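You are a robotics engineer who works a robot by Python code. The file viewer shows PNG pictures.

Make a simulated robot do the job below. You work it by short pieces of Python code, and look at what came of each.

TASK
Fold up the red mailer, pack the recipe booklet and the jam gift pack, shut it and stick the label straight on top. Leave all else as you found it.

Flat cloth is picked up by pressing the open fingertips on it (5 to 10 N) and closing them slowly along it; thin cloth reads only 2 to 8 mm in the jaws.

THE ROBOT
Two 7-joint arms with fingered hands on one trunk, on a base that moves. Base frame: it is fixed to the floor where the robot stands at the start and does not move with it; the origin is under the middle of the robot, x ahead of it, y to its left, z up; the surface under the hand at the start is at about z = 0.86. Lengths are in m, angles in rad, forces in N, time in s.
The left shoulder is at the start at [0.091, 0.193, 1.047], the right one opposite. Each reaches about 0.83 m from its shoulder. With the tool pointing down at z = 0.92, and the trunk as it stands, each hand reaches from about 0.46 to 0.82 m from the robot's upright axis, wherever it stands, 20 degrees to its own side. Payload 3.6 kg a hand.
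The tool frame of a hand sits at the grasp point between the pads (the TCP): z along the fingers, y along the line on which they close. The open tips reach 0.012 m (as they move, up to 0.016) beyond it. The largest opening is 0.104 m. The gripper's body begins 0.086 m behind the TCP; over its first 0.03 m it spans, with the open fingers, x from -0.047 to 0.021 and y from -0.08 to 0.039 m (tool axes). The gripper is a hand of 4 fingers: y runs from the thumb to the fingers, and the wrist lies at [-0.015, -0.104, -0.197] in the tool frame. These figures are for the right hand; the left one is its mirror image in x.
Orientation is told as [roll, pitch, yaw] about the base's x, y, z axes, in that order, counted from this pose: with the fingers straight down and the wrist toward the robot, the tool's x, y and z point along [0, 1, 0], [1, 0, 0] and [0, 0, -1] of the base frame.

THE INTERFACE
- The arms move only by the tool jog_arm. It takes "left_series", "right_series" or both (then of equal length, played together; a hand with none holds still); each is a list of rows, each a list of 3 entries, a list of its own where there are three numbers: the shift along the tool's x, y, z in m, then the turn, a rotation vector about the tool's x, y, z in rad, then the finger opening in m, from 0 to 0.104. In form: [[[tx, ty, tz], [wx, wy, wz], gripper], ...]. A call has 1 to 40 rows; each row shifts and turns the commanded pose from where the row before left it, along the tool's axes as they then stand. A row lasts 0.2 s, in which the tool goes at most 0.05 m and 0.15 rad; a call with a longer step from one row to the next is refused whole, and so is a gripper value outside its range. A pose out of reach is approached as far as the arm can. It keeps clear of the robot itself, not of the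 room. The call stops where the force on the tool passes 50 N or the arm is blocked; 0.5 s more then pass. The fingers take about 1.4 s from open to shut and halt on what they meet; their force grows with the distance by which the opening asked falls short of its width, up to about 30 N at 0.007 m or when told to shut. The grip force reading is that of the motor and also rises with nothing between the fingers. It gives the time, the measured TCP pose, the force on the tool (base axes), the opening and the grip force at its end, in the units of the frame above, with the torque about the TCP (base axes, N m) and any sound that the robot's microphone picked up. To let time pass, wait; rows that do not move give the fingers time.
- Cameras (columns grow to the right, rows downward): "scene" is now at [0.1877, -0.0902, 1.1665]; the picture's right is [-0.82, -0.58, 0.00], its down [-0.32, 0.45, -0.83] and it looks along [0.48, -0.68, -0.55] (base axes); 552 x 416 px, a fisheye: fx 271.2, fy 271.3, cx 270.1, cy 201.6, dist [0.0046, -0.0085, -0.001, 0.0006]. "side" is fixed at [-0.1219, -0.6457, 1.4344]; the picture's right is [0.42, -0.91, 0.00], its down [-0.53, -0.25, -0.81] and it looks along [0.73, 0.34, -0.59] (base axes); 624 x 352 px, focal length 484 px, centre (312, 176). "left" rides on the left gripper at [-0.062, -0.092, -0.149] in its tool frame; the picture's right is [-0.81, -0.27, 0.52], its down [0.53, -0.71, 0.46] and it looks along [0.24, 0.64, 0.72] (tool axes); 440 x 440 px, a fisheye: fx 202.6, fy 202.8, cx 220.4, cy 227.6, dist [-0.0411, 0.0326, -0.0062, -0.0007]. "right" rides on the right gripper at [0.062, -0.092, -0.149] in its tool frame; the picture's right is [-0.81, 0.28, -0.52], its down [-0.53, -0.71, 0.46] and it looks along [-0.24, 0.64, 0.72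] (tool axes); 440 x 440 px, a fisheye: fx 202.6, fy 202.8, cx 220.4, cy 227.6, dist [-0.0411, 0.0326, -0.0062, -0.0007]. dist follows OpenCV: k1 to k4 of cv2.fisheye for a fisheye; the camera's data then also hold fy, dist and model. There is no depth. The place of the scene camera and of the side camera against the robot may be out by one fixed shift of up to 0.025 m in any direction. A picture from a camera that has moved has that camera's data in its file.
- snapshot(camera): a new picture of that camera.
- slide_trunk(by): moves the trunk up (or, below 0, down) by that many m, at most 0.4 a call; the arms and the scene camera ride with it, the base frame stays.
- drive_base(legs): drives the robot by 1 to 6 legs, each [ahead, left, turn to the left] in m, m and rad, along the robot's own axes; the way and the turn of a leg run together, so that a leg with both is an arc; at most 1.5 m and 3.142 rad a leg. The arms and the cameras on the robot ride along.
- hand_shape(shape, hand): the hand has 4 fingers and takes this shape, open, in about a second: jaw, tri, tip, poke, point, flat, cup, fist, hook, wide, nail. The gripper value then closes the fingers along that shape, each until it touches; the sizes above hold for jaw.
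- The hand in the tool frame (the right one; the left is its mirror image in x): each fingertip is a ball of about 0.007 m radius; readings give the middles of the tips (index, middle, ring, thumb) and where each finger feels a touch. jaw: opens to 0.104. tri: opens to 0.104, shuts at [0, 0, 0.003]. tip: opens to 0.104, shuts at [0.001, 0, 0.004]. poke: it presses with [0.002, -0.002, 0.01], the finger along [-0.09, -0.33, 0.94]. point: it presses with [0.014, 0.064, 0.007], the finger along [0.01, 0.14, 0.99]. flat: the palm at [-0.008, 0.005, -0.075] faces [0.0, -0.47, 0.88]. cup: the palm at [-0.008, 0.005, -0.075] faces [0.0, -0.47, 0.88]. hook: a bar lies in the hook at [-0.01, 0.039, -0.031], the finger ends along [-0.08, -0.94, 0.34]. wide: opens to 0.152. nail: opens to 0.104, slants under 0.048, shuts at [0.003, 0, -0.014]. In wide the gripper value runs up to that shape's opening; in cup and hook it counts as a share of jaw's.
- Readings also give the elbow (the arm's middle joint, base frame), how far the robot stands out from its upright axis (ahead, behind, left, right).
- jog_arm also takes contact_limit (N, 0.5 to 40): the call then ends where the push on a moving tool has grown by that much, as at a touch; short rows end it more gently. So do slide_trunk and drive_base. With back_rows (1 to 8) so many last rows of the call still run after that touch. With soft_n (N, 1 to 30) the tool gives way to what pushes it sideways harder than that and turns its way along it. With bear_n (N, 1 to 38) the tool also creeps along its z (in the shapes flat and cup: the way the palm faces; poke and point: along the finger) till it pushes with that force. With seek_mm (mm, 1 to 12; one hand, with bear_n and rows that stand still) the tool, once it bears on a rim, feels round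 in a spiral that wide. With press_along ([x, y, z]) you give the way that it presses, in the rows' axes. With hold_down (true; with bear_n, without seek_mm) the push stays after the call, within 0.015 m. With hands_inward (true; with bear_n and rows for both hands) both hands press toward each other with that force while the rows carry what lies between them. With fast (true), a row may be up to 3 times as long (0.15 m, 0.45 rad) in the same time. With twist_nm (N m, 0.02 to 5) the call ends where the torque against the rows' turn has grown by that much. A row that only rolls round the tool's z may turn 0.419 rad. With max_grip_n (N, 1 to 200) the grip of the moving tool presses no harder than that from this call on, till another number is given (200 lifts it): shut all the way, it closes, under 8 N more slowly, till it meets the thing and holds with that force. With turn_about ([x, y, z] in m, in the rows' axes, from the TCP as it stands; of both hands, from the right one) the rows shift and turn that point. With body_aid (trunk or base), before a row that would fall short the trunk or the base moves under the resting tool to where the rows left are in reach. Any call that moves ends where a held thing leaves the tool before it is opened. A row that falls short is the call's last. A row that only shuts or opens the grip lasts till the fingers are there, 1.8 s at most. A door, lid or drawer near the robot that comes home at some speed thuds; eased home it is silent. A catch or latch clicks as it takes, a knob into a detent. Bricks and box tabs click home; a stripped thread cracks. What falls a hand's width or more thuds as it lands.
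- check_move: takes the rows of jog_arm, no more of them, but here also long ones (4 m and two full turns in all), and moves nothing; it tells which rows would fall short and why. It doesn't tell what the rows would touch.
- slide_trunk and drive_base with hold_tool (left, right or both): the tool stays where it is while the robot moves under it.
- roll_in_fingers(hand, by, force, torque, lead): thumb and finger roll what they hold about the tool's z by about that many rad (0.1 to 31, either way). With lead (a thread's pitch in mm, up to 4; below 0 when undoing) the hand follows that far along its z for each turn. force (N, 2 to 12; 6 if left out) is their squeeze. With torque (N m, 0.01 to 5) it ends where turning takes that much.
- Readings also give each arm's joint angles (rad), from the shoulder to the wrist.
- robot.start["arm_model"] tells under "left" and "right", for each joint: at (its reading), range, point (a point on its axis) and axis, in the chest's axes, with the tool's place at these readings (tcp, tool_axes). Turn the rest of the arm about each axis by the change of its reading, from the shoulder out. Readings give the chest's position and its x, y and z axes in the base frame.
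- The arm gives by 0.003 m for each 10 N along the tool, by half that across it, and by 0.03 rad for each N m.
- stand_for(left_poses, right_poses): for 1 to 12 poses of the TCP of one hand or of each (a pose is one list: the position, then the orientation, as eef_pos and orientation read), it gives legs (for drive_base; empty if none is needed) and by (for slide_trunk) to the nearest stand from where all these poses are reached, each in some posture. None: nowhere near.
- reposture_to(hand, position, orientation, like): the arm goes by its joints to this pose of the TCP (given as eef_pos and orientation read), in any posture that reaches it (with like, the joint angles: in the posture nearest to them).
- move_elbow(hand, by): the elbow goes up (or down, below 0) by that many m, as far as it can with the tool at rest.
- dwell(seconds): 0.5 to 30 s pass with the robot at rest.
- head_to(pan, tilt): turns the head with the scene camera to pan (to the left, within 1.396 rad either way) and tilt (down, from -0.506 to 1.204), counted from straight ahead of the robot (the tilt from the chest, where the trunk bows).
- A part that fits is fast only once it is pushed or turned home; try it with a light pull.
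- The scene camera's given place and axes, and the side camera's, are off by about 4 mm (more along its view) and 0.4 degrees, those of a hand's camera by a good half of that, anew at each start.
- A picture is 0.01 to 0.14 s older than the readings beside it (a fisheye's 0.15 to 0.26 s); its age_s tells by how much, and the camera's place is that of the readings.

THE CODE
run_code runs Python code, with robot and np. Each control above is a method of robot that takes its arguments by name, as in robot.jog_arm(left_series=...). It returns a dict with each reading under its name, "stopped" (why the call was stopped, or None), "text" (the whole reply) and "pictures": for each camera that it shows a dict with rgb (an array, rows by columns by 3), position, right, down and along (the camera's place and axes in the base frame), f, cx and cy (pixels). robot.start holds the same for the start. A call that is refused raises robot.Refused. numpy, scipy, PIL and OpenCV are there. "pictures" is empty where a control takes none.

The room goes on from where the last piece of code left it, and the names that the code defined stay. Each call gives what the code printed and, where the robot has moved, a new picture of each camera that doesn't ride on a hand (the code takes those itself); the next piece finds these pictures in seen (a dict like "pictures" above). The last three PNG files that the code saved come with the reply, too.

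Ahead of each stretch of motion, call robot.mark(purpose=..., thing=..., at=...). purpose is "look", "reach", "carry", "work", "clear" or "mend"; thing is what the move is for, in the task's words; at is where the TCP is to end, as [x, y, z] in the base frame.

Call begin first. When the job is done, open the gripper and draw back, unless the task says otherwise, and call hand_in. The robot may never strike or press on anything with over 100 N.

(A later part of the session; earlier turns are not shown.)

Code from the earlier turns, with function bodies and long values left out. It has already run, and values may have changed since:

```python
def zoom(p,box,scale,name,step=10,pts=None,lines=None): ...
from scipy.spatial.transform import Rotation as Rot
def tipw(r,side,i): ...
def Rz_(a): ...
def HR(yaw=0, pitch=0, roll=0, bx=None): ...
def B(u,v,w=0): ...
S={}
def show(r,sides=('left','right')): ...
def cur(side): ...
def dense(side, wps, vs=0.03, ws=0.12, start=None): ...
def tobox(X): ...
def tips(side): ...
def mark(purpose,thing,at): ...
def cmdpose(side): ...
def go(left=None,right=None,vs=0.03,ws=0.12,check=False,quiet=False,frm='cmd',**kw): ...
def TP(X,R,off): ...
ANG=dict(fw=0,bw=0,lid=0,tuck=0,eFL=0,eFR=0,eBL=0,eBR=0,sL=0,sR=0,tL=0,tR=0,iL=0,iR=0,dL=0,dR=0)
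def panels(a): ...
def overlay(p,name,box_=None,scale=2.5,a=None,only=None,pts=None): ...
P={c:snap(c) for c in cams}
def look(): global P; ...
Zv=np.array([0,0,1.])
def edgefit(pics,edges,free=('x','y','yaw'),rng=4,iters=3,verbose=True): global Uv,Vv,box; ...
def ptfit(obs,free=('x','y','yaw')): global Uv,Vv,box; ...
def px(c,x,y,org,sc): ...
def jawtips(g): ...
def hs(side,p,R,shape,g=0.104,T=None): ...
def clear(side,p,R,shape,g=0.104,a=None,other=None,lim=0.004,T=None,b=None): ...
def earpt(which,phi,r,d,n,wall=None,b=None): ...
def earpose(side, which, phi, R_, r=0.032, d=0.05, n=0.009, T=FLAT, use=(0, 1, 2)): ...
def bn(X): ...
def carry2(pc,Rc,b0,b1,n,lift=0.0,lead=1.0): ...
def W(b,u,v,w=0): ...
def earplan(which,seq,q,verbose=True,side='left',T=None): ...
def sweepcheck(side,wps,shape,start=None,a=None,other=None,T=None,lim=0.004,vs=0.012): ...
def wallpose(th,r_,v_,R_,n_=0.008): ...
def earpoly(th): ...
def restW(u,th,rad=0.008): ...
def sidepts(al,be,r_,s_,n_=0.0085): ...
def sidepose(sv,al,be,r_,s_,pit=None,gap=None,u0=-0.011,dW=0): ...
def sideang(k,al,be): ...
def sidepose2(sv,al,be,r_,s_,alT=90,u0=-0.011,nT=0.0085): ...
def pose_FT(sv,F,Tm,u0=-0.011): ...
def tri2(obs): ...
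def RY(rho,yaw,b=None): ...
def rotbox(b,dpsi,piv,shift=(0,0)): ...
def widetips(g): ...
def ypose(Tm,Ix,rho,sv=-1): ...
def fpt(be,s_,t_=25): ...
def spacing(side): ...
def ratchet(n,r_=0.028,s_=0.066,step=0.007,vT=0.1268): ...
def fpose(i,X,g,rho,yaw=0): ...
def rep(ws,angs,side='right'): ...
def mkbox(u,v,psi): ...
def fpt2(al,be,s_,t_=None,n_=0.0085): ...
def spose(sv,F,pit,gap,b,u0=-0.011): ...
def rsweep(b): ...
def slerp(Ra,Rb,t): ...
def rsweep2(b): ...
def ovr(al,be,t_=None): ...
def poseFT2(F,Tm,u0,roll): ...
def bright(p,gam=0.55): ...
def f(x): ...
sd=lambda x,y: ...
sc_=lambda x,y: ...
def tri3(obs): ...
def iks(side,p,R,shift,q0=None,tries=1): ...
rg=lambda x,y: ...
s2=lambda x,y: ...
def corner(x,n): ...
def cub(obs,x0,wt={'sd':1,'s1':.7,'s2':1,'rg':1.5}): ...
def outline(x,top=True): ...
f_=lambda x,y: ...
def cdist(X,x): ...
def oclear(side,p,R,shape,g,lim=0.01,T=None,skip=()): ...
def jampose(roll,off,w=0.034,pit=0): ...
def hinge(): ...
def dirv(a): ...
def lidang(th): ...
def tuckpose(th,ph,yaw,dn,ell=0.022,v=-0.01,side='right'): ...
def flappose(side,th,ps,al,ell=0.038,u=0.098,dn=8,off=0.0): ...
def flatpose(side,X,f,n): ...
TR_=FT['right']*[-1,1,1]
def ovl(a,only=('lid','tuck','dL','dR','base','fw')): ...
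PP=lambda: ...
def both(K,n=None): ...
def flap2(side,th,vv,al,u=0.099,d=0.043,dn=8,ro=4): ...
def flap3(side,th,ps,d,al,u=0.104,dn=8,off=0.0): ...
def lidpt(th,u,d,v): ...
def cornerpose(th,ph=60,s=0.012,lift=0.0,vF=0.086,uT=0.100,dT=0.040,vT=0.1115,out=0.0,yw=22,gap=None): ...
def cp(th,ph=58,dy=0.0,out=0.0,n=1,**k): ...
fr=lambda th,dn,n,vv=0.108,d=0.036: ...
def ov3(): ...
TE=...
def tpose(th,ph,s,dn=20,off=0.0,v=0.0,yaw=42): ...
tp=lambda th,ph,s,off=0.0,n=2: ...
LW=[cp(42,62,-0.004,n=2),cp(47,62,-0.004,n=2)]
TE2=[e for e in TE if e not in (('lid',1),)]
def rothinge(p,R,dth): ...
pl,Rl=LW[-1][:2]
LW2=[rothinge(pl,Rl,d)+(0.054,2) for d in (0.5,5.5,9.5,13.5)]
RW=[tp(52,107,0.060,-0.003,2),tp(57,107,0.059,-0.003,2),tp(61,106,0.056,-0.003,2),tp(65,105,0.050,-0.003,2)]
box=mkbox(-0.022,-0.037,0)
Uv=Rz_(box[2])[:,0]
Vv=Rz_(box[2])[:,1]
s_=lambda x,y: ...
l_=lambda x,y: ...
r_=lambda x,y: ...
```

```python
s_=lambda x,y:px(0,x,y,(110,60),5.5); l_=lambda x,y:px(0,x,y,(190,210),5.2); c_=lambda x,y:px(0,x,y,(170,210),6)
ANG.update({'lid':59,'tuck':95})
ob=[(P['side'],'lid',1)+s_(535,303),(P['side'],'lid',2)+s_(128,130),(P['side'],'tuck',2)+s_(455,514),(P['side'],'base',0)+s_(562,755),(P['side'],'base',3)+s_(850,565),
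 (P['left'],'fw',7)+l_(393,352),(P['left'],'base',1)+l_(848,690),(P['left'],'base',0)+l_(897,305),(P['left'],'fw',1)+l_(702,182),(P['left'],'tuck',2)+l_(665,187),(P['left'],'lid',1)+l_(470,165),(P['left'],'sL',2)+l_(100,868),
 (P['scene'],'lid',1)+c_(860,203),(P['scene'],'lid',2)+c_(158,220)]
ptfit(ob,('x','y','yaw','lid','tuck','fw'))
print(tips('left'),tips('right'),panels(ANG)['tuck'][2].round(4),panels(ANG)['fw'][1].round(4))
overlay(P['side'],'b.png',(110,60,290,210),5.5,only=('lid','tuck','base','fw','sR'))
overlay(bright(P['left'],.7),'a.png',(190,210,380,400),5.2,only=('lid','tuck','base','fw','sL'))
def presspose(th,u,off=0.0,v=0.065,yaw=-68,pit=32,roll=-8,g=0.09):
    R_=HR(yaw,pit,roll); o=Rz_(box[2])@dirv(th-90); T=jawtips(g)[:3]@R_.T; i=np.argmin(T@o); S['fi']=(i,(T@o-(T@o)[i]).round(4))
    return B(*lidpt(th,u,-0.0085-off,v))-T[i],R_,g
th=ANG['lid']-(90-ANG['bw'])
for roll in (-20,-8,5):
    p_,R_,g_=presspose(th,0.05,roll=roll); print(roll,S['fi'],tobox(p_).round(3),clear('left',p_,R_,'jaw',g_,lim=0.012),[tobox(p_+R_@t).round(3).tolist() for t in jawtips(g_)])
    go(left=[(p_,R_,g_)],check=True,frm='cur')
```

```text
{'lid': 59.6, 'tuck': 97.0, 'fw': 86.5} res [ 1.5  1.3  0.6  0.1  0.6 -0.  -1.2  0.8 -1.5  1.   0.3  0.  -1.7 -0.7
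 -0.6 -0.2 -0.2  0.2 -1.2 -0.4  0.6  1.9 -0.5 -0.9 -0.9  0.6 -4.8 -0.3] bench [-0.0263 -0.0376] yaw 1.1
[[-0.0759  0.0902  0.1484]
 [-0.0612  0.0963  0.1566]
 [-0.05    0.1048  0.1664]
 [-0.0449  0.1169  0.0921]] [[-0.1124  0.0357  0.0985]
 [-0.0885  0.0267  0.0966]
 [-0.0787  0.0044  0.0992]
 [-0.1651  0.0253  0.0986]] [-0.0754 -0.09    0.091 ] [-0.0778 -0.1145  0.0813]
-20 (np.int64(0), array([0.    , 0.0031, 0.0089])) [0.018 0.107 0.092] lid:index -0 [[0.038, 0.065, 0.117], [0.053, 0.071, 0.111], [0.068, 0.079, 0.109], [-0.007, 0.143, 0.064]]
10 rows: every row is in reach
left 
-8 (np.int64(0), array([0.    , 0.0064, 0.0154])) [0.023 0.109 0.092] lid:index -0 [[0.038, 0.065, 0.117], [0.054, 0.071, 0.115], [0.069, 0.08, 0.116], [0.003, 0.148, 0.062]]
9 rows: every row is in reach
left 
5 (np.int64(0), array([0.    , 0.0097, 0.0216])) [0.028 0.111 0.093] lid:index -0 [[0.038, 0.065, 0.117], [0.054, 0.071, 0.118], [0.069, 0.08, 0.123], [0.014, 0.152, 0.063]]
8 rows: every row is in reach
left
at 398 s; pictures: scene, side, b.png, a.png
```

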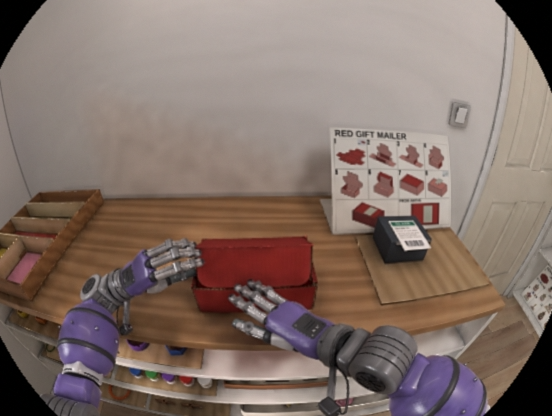

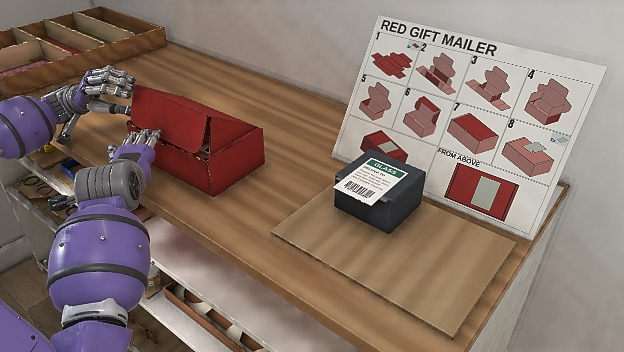

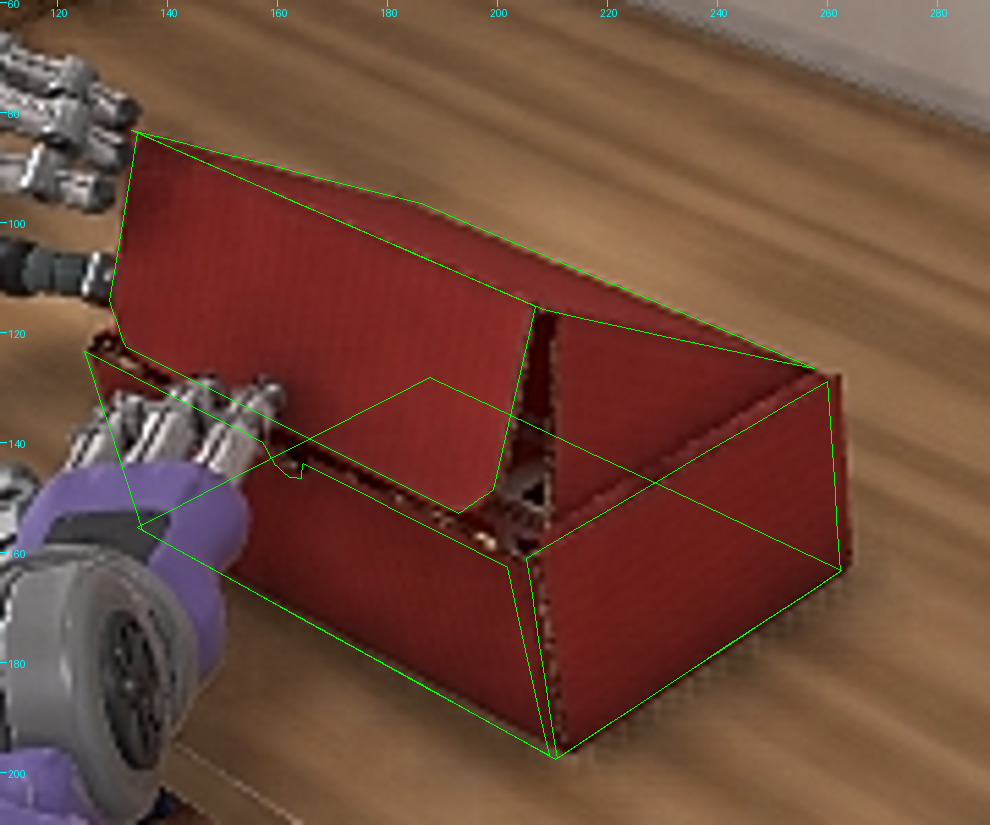

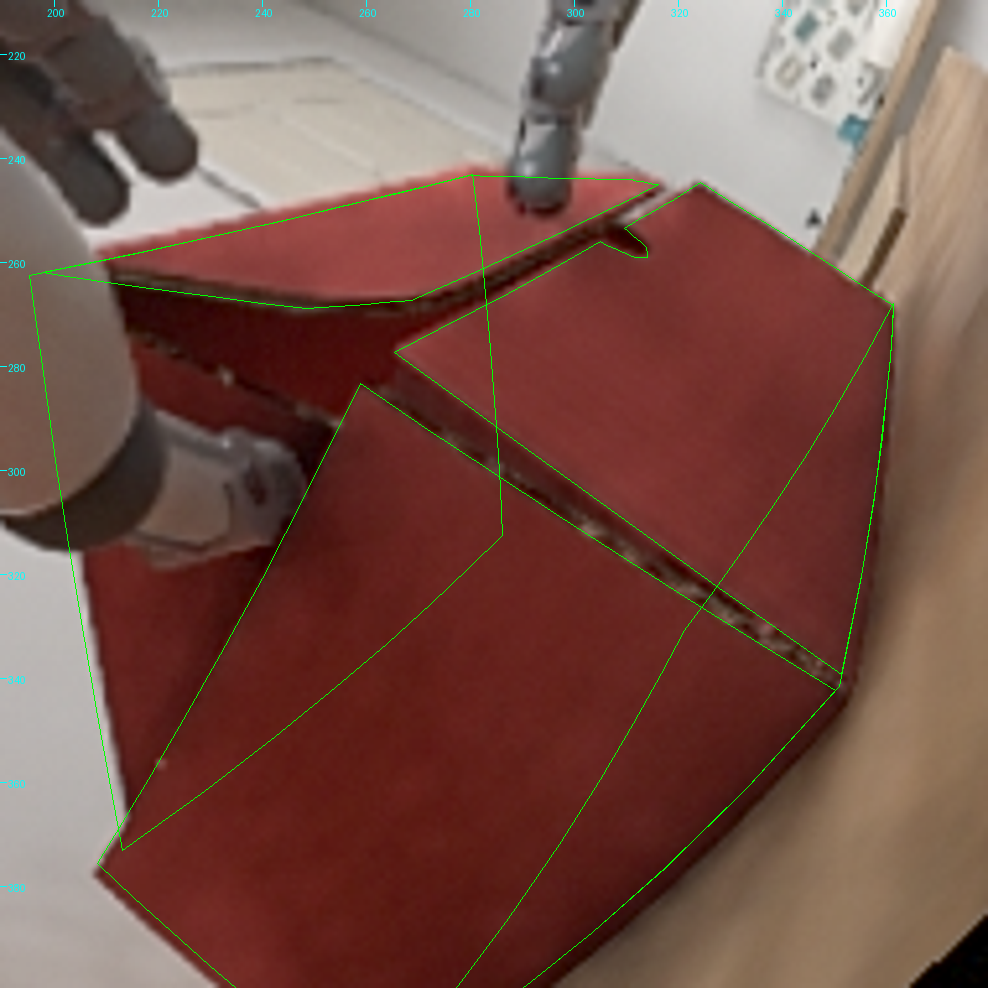

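```python
pc,Rc=cur('left'); hp=presspose(th,0.048,0.012,roll=-14); tg=presspose(th,0.048,-0.004,roll=-14)
LW=[(pc+Vv*0.022+Zv*0.010,Rc,0.054,2),(pc+Vv*0.035+Zv*0.012+Uv*0.04,slerp(Rc,hp[1],0.5),0.07,3),(hp[0]+Vv*0.012+Zv*0.008,hp[1],0.09,3),hp+(1,)]
for i,(p_,R_,g_) in enumerate(dense('left',[w[:3] for w in LW],0.008,0.05,cur('left'))):
    s=clear('left',p_,R_,'jaw',g_,lim=0.005)
    if s: print(i,s)
mark('mend','red mailer: hold the lid near its hinge',tg[0])
go(left=LW,frm='cur',quiet=True)
go(left=[tg+(4,)],contact_limit=1.6)
print(tips('left'),tips('right'))
look()
overlay(P['side'],'b.png',(110,60,290,210),5.5,only=('lid','tuck','base','fw','sR'))
overlay(bright(P['left'],.7),'a.png',(170,160,400,400),4.2,only=('lid','tuck','base','fw','sL'))
```

```text
0 lid:ring 4; sL:thumb 4; tL:thumb 4
9 lid:index 3; tuck:index 4
10 lid:index 1; tuck:index 3
11 lid:index 2; tuck:index 3; dL:index 5
12 lid:index 4; dL:index 5
Traceback (most recent call last):
  File "code178", line 8, in <module>
    go(left=LW,frm='cur',quiet=True)
    ~~^^^^^^^^^^^^^^^^^^^^^^^^^^^^^^
  File "code18", line 12, in go
    r=robot.jog_arm(**args,**kw)
Refused: row 3 steps farther than a row can; nothing moved
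at 398 s; pictures: scene, side
```

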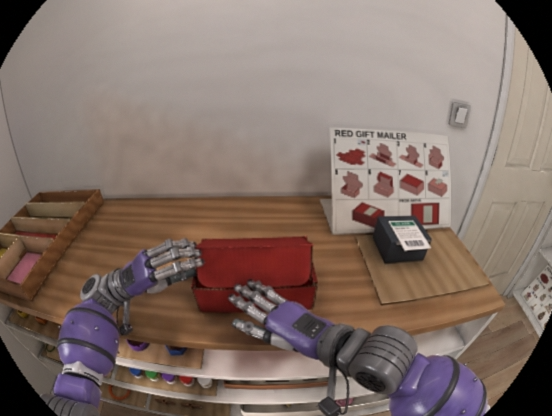

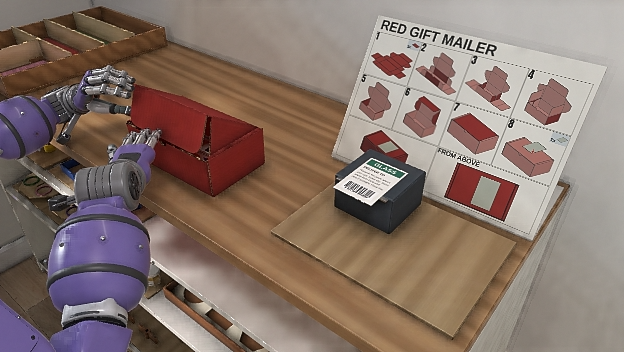

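```python
LW=[(pc+Vv*0.025+Zv*0.012,Rc,0.054,2),(pc+Vv*0.038+Zv*0.02+Uv*0.04,slerp(Rc,hp[1],0.5),0.07),(hp[0]+Vv*0.012+Zv*0.010,hp[1],0.09),hp+(1,)]
for i,(p_,R_,g_) in enumerate(dense('left',[w[:3] for w in LW],0.008,0.05,cur('left'))):
    s=clear('left',p_,R_,'jaw',g_,lim=0.004)
    if s: print(i,s)
go(left=LW,frm='cur',quiet=True,ws=0.14)
go(left=[tg+(4,)],contact_limit=1.6)
print(tips('left'),tips('right'))
look()
overlay(P['side'],'b.png',(110,60,290,210),5.5,only=('lid','tuck','base','fw','sR'))
overlay(bright(P['left'],.7),'a.png',(170,160,400,400),4.2,only=('lid','tuck','base','fw','sL'))
```

```text
err left [ 0.0002  0.0002 -0.0004] 0.005
t 402.8 stopped: None
  left box [0.0212 0.1075 0.0863] rpy [-0.285, -0.544, -1.261] F [0.3 0.5 0.4] gap 0.0916 grip 0.0 q [ 1.22  0.47 -0.39  1.01  1.76 -1.27 -1.05]
  right box [-0.1573 -0.0254  0.0313] rpy [-0.013, -0.463, 0.547] F [-1.4 -0.   1.3] gap 0.0001 grip 0.1 q [ 0.58  0.58 -0.63  2.18  0.51 -0.8   0.08]
  | left_touch: [[-0.0076, 0.0485, 0.0084], -, -, -]
  | right_touch: [-, -, [-0.0358, 0.1051, -0.0227], -]
  | left joints allow a turn about the tool's z of: [0.349, -3.316]
   err left [ 0.001  -0.0007 -0.0011] 0.006
[[ 0.0392  0.064   0.1117]
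 [ 0.0538  0.0708  0.1077]
 [ 0.0689  0.0796  0.1071]
 [-0.0022  0.1436  0.0563]] [[-0.1123  0.0363  0.0977]
 [-0.0884  0.0274  0.0958]
 [-0.0791  0.0043  0.0975]
 [-0.165   0.0259  0.0981]]
at 403 s; pictures: scene, side, b.png, a.png
```

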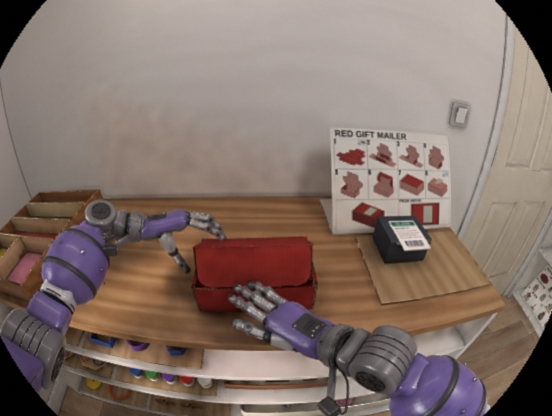

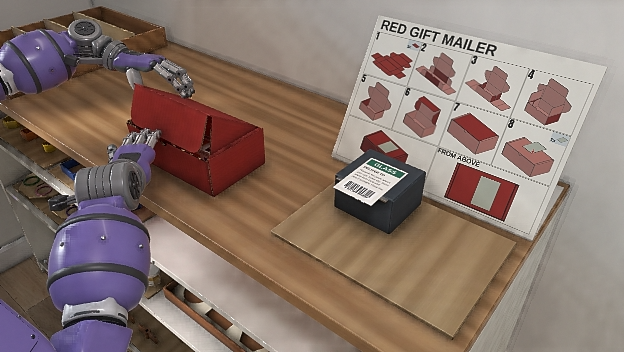

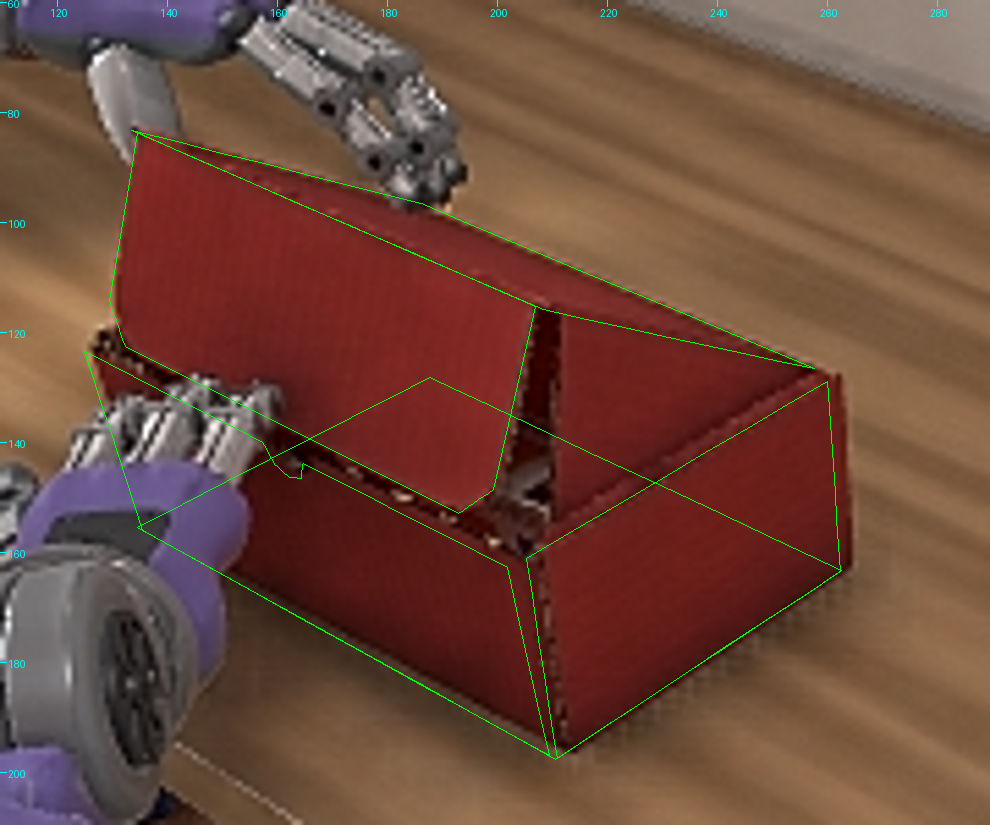

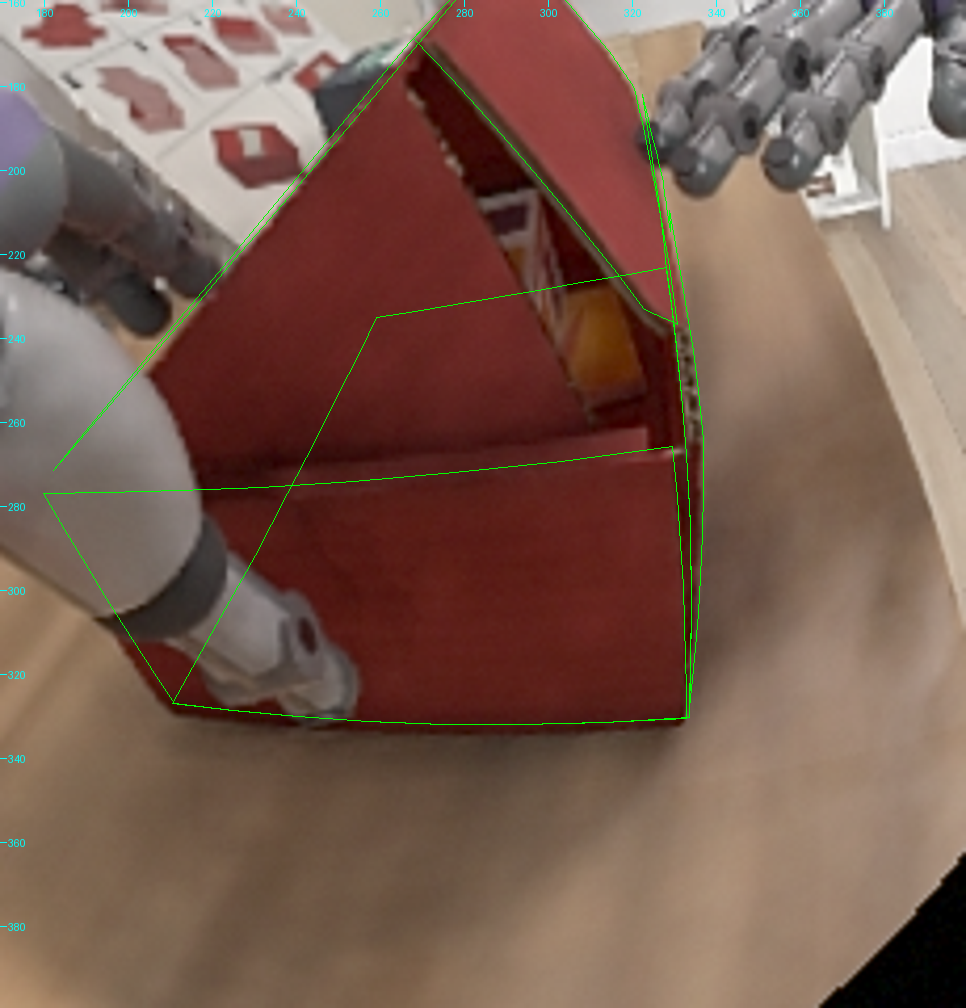

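```python
pl,Rl=tg[:2]; pr,Rr=cmdpose('right'); nl=Rz_(box[2])@dirv(th+90)
mark('work','red mailer: lower the tuck inside the front wall',pr+Uv*0.009)
go(left=[(pl+nl*0.004,Rl,0.09,3)],right=[(pr+Uv*0.009-Zv*0.001,Rr,0.104,3)])
print(tips('left'),tips('right'))
look()
overlay(P['side'],'b.png',(110,60,290,210),5.5,only=('tuck','base','fw'))
overlay(bright(P['left'],.7),'a.png',(230,150,380,350),5,only=('base','fw'))
```

```text
t 403.9 stopped: None
  left box [0.0182 0.1098 0.0858] rpy [-0.285, -0.545, -1.257] F [1.5 0.9 3.5] gap 0.093 grip 0.0 q [ 1.21  0.47 -0.39  1.02  1.76 -1.27 -1.04]
  right box [-0.1476 -0.026   0.0296] rpy [-0.017, -0.465, 0.548] F [-2.7  0.4  0.7] gap 0.0001 grip 0.1 q [ 0.6   0.57 -0.64  2.15  0.53 -0.78  0.06]
  | left_touch: [[-0.0059, 0.0497, 0.0063], -, -, -]
  | right_touch: [-, -, [-0.0371, 0.1039, -0.022], -]
  | left joints allow a turn about the tool's z of: [0.349, -3.316]
  | right joints allow a turn about the tool's z of: [0.873, -4.887]
   err left [0.0001 0.0016 0.0018] 0.01
   err right [-0.0006  0.0001 -0.0005] 0.009
[[ 0.0378  0.0658  0.1119]
 [ 0.051   0.0732  0.1073]
 [ 0.066   0.082   0.1066]
 [-0.0053  0.1458  0.0558]] [[-0.1028  0.0359  0.0961]
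 [-0.079   0.0269  0.0943]
 [-0.0708  0.0046  0.0946]
 [-0.1556  0.0255  0.0963]]
at 404 s; pictures: scene, side, b.png, a.png
```

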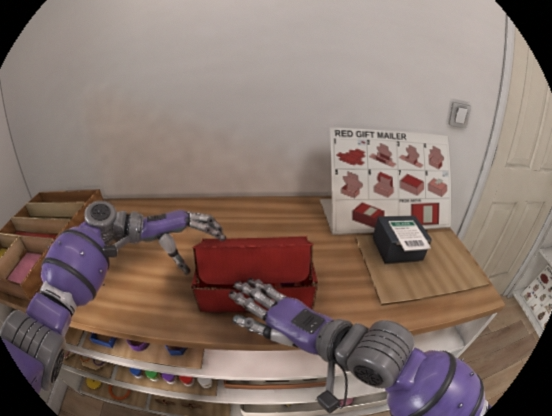

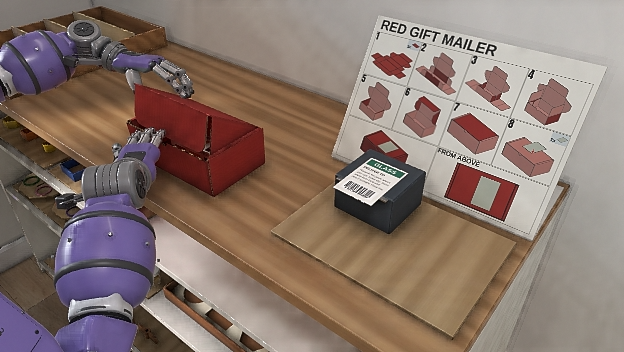

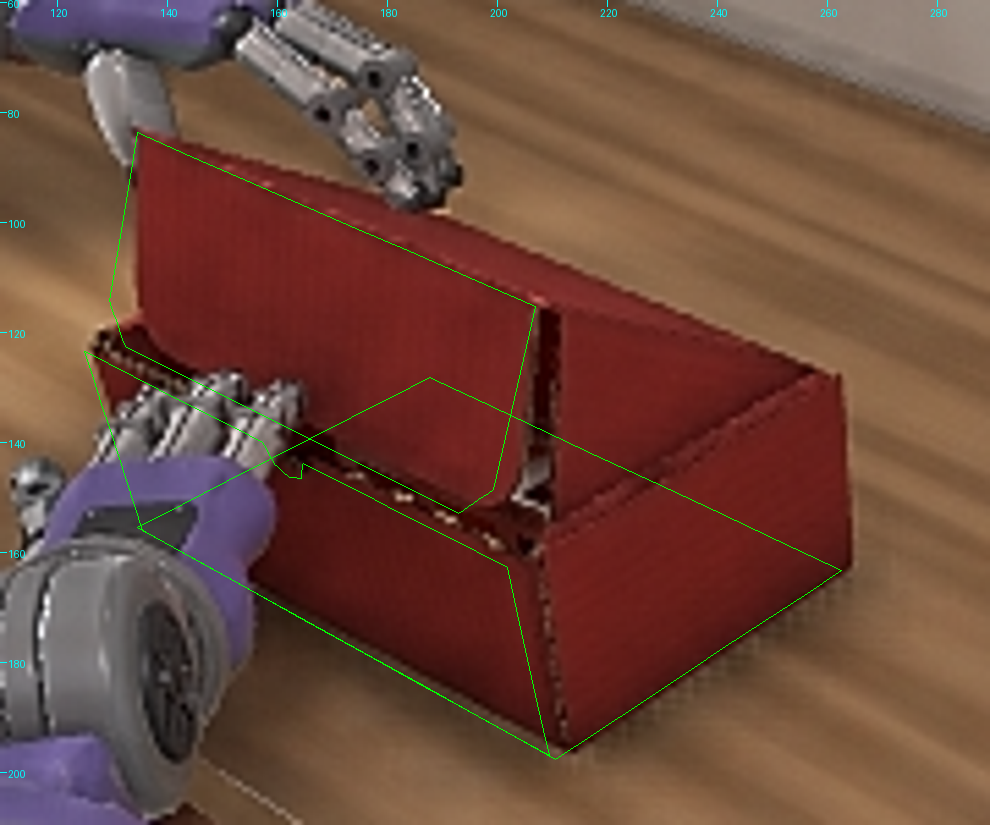

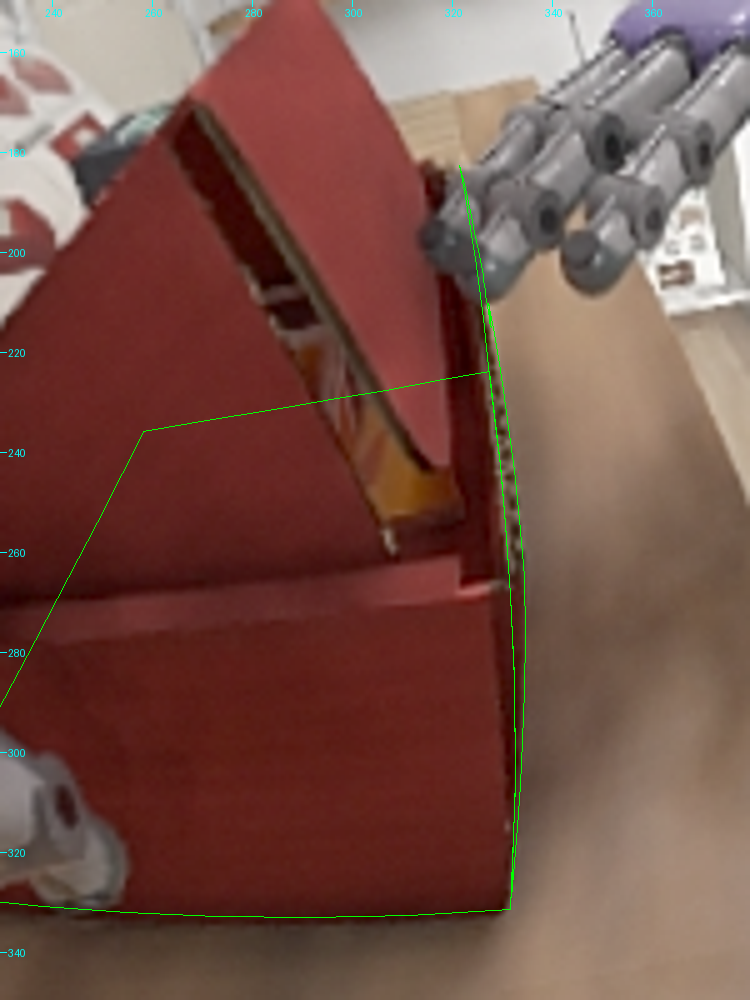

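```python
pl,Rl=cmdpose('left'); pl=tg[0]+nl*0.004; Rl=tg[1]
F0=pl+Rl@jawtips(0.09)[0]
def lidpush(dth,extra=0.0):
    F,_=rothinge(F0,np.eye(3),dth); Q=Rot.from_rotvec(-Vv*np.radians(dth*0.6)).as_matrix(); R_=Q@Rl
    return (F+Rz_(box[2])@dirv(th+dth+90)*extra-R_@jawtips(0.09)[0],R_,0.09)
mark('work','red mailer: lower the tuck inside the front wall',lidpush(15)[0])
go(left=[lidpush(5,0.001)+(2,),lidpush(15,0.003)+(3,)],frm='cmd')
print(tips('left'),tips('right'))
look()
overlay(P['side'],'b.png',(110,60,290,210),5.5,only=('base','fw'))
overlay(bright(P['left'],.7),'a.png',(200,150,380,350),5,only=('base','fw'))
```

```text
t 405.4 stopped: None
  left box [0.0188 0.1096 0.0738] rpy [-0.119, -0.632, -1.345] F [3.6 2.1 9.2] gap 0.0925 grip 0.1 q [ 1.12  0.47 -0.33  1.09  1.78 -1.2  -1.21]
  right box [-0.1459 -0.026   0.0276] rpy [-0.014, -0.459, 0.547] F [-4.4 -0.1 -1.5] gap 0.0001 grip 0.0 q [ 0.6   0.57 -0.64  2.14  0.53 -0.78  0.06]
  | left_touch: [[-0.0069, 0.0518, 0.0056], -, -, -]
  | right_touch: [-, -, [-0.0377, 0.1045, -0.0224], -]
  | left joints allow a turn about the tool's z of: [0.524, -3.665]
   err left [0.0029 0.0014 0.0064] 0.021
[[0.033  0.0658 0.1039]
 [0.0483 0.0725 0.1012]
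 [0.0627 0.0823 0.1024]
 [0.0004 0.1452 0.04  ]] [[-0.1007  0.036   0.0937]
 [-0.0768  0.0271  0.0918]
 [-0.0687  0.0048  0.0921]
 [-0.1535  0.0256  0.0942]]
at 405 s; pictures: scene, side, b.png, a.png
```

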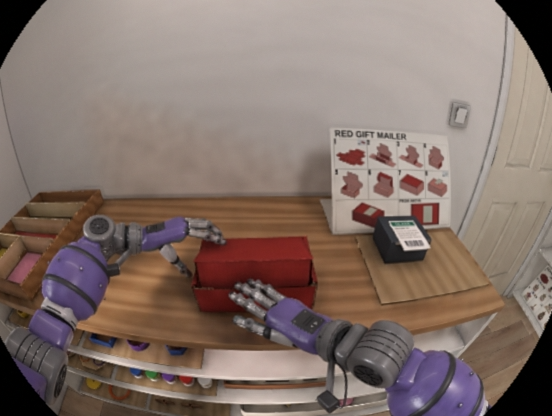

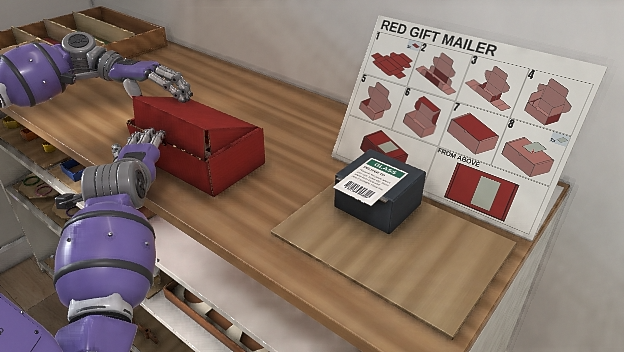

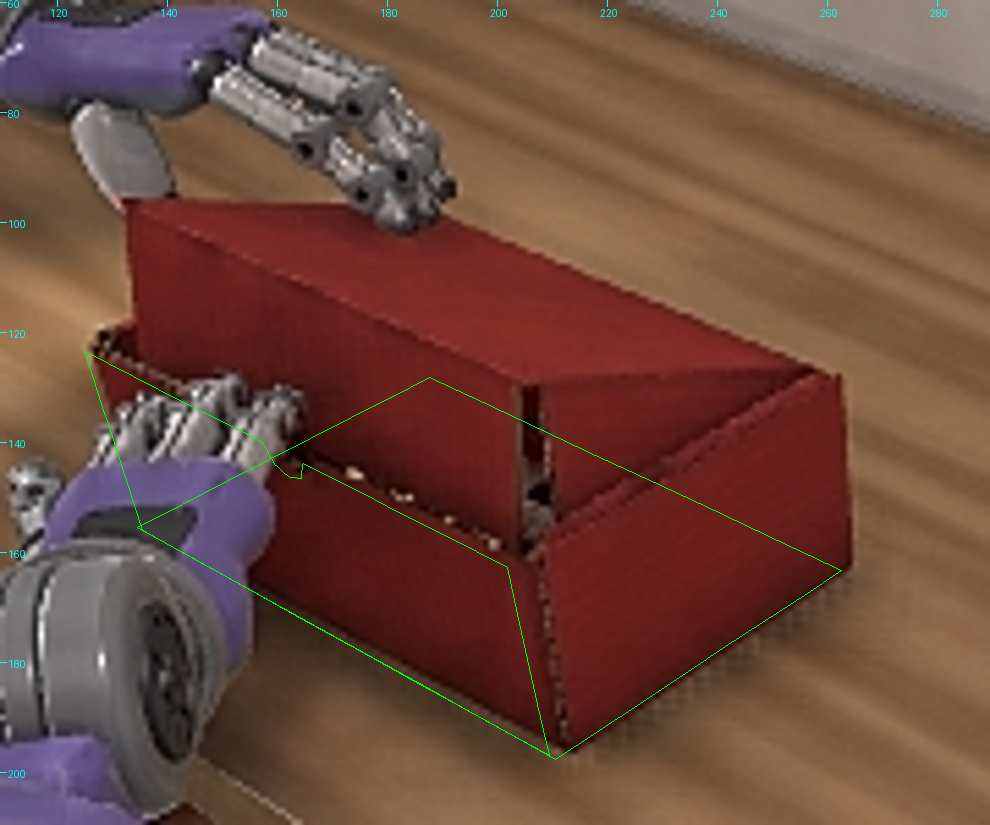

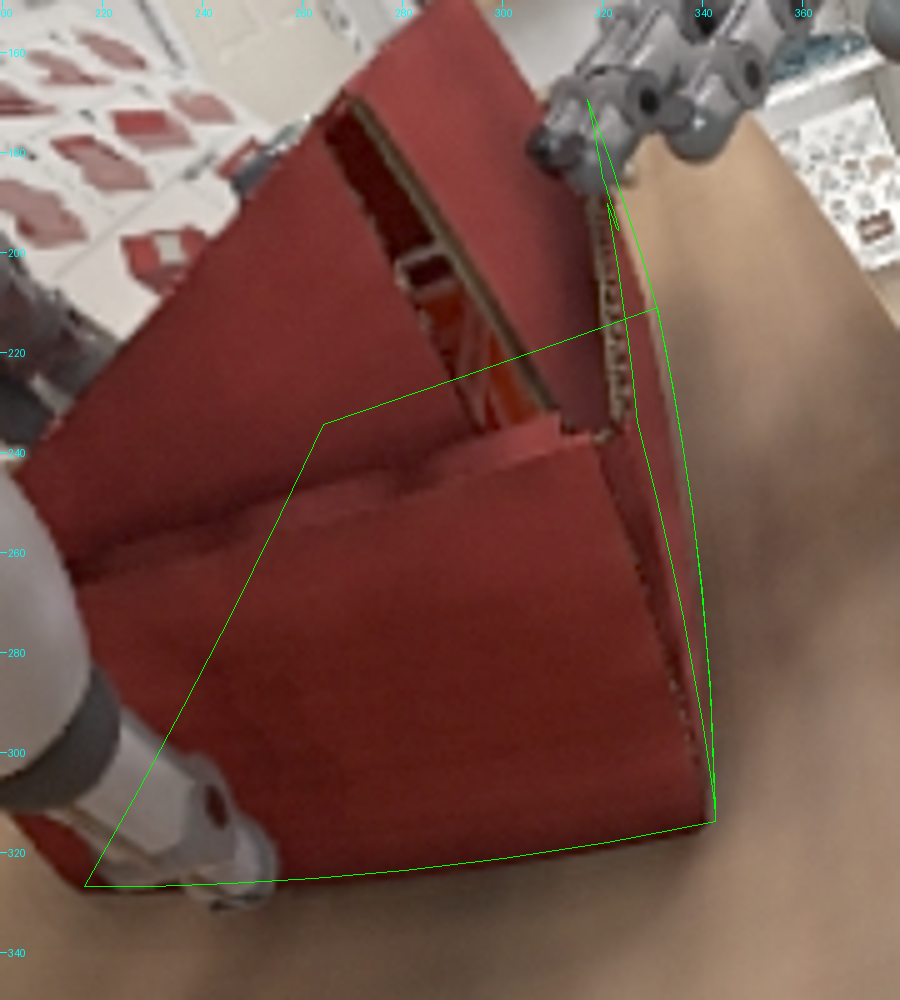

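```python
pr,Rr=cur('right'); F=tipw(S['r'],'right',2); off=pr-F
def rp(u,v,w): return B(u,v,w)+off
RW=[(rp(-0.088,0.002,0.102),Rr,0.104,2),(rp(-0.082,-0.004,0.148),Rr,0.104,2),(rp(-0.05,-0.012,0.158),Rr,0.104,1),(rp(-0.028,-0.02,0.148),Rr,0.104,1),(rp(-0.028,-0.02,0.102),Rr,0.104,4)]
mark('work','red mailer: press the lid shut',rp(-0.028,-0.02,0.09))
go(right=RW,frm='cur',quiet=True)
print(tips('right'),S['r']['right_wrist_force'])
go(right=[(rp(-0.029,-0.02,0.082),Rr,0.104,5)],contact_limit=7)
print(tips('left'),tips('right'))
look()
ANG.update({'lid':92,'tuck':83,'dL':89,'dR':89})
overlay(P['side'],'b.png',(110,60,290,210),5.5,only=('base','fw','lid'))
overlay(bright(P['left'],.7),'a.png',(200,150,380,350),5,only=('base','fw','lid'))
```

```text
err right [ 0.0002 -0.0005  0.0027] 0.006
[[-5.880e-02  1.020e-02  1.067e-01]
 [-3.540e-02  1.200e-03  1.064e-01]
 [-2.720e-02 -2.070e-02  1.059e-01]
 [-1.126e-01 -1.000e-04  1.071e-01]] [-0.2, 0.1, 2.3]
t 409.4 stopped: None
  left box [0.0166 0.1076 0.067 ] rpy [-0.116, -0.613, -1.357] F [-0.6 -0.   0.3] gap 0.093 grip 0.1 q [ 1.12  0.47 -0.34  1.08  1.76 -1.2  -1.21]
  right box [-0.1054 -0.0503  0.0189] rpy [-0.015, -0.467, 0.546] F [0.1 0.4 5.2] gap 0.0958 grip 0.1 q [ 0.69  0.6  -0.63  1.99  0.7  -0.69 -0.05]
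  | right_touch: [[0.0112, 0.0934, -0.0199], [-0.0108, 0.1038, -0.0142], [-0.0322, 0.0959, -0.0195], -]
  | right joints allow a turn about the tool's z of: [1.047, -4.712]
   err right [0.0008 0.0004 0.0014] 0.008
[[ 0.0297  0.0644  0.0947]
 [ 0.0458  0.0715  0.092 ]
 [ 0.0604  0.0793  0.0948]
 [-0.0016  0.144   0.034 ]] [[-0.0601  0.0096  0.0843]
 [-0.0357  0.0024  0.0849]
 [-0.028  -0.0202  0.0862]
 [-0.1133  0.0009  0.0857]]
at 409 s; pictures: scene, side, b.png, a.png
```

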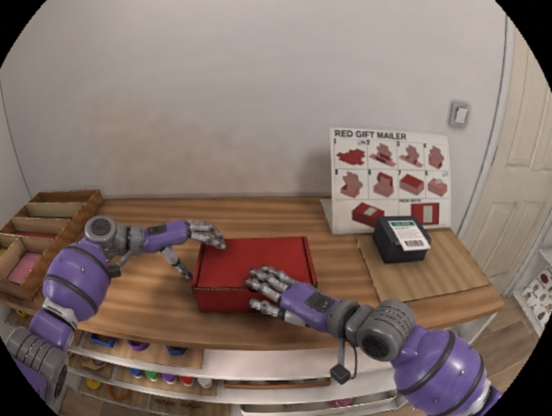

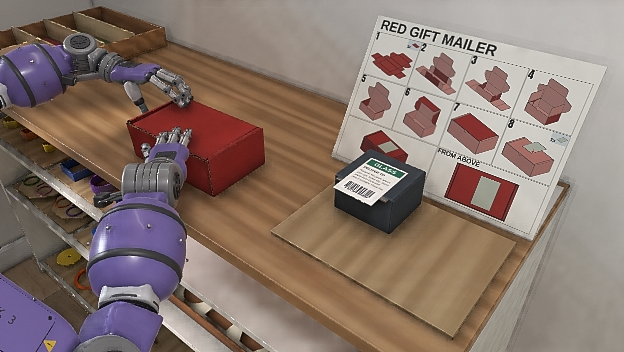

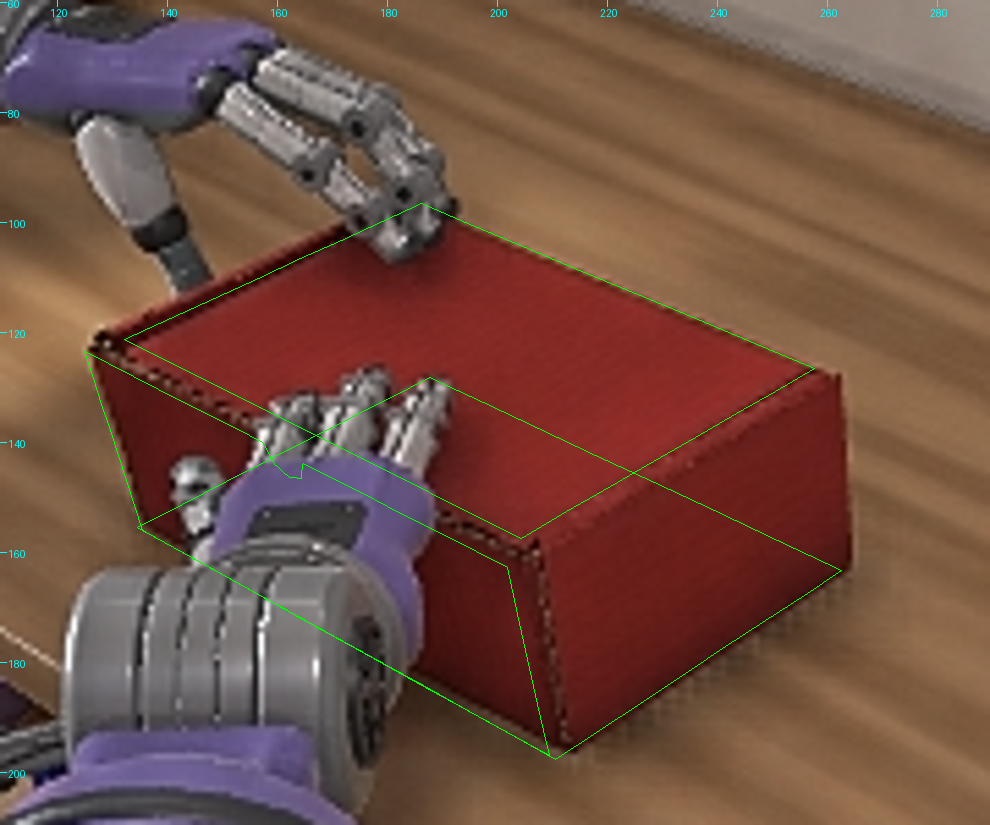

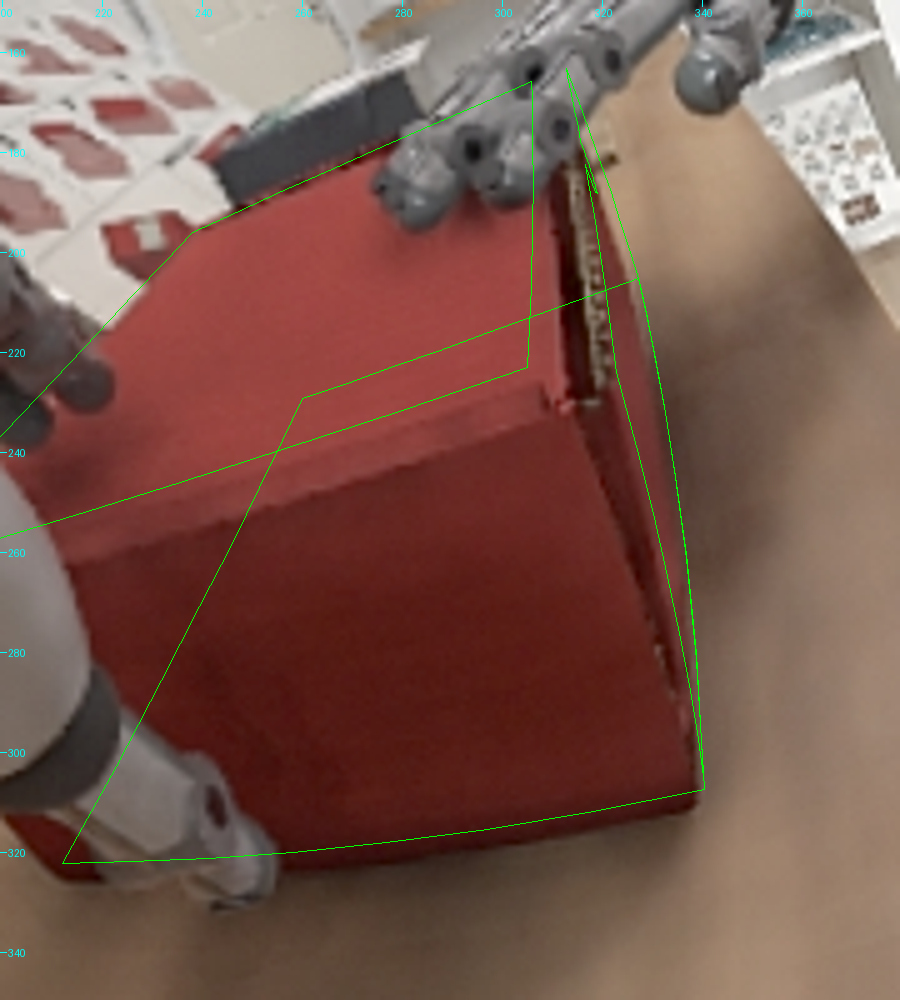

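```python
look()
show(S['r'])
import inspect
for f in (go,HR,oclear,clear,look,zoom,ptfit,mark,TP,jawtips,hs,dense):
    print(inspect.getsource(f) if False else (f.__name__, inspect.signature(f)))
print(P.keys())
from PIL import Image
Image.fromarray(P['scene']['rgb']).resize((1104,832),Image.LANCZOS).save('a.png')
Image.fromarray(P['side']['rgb']).resize((1248,704),Image.LANCZOS).save('b.png')
```

```text
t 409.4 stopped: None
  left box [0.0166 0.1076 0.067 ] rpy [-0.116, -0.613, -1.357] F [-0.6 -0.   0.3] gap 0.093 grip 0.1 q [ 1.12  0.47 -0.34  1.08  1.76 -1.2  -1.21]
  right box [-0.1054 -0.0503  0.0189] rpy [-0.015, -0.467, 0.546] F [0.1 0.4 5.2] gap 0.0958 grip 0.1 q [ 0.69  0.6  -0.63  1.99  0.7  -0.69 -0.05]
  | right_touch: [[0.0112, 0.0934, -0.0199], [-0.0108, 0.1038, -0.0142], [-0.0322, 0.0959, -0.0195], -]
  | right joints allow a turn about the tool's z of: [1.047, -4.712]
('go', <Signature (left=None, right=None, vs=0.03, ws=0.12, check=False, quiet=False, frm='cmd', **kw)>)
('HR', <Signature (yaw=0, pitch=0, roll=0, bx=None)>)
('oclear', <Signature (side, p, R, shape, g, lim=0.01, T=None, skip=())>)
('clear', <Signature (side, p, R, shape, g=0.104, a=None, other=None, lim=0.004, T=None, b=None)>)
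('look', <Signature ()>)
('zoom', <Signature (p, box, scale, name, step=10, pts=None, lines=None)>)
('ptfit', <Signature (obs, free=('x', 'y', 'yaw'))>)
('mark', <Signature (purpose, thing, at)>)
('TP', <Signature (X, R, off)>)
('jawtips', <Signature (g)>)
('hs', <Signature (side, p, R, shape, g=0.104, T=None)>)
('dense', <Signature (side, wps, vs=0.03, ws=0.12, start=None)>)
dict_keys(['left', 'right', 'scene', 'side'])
at 409 s; pictures: a.png, b.png
```

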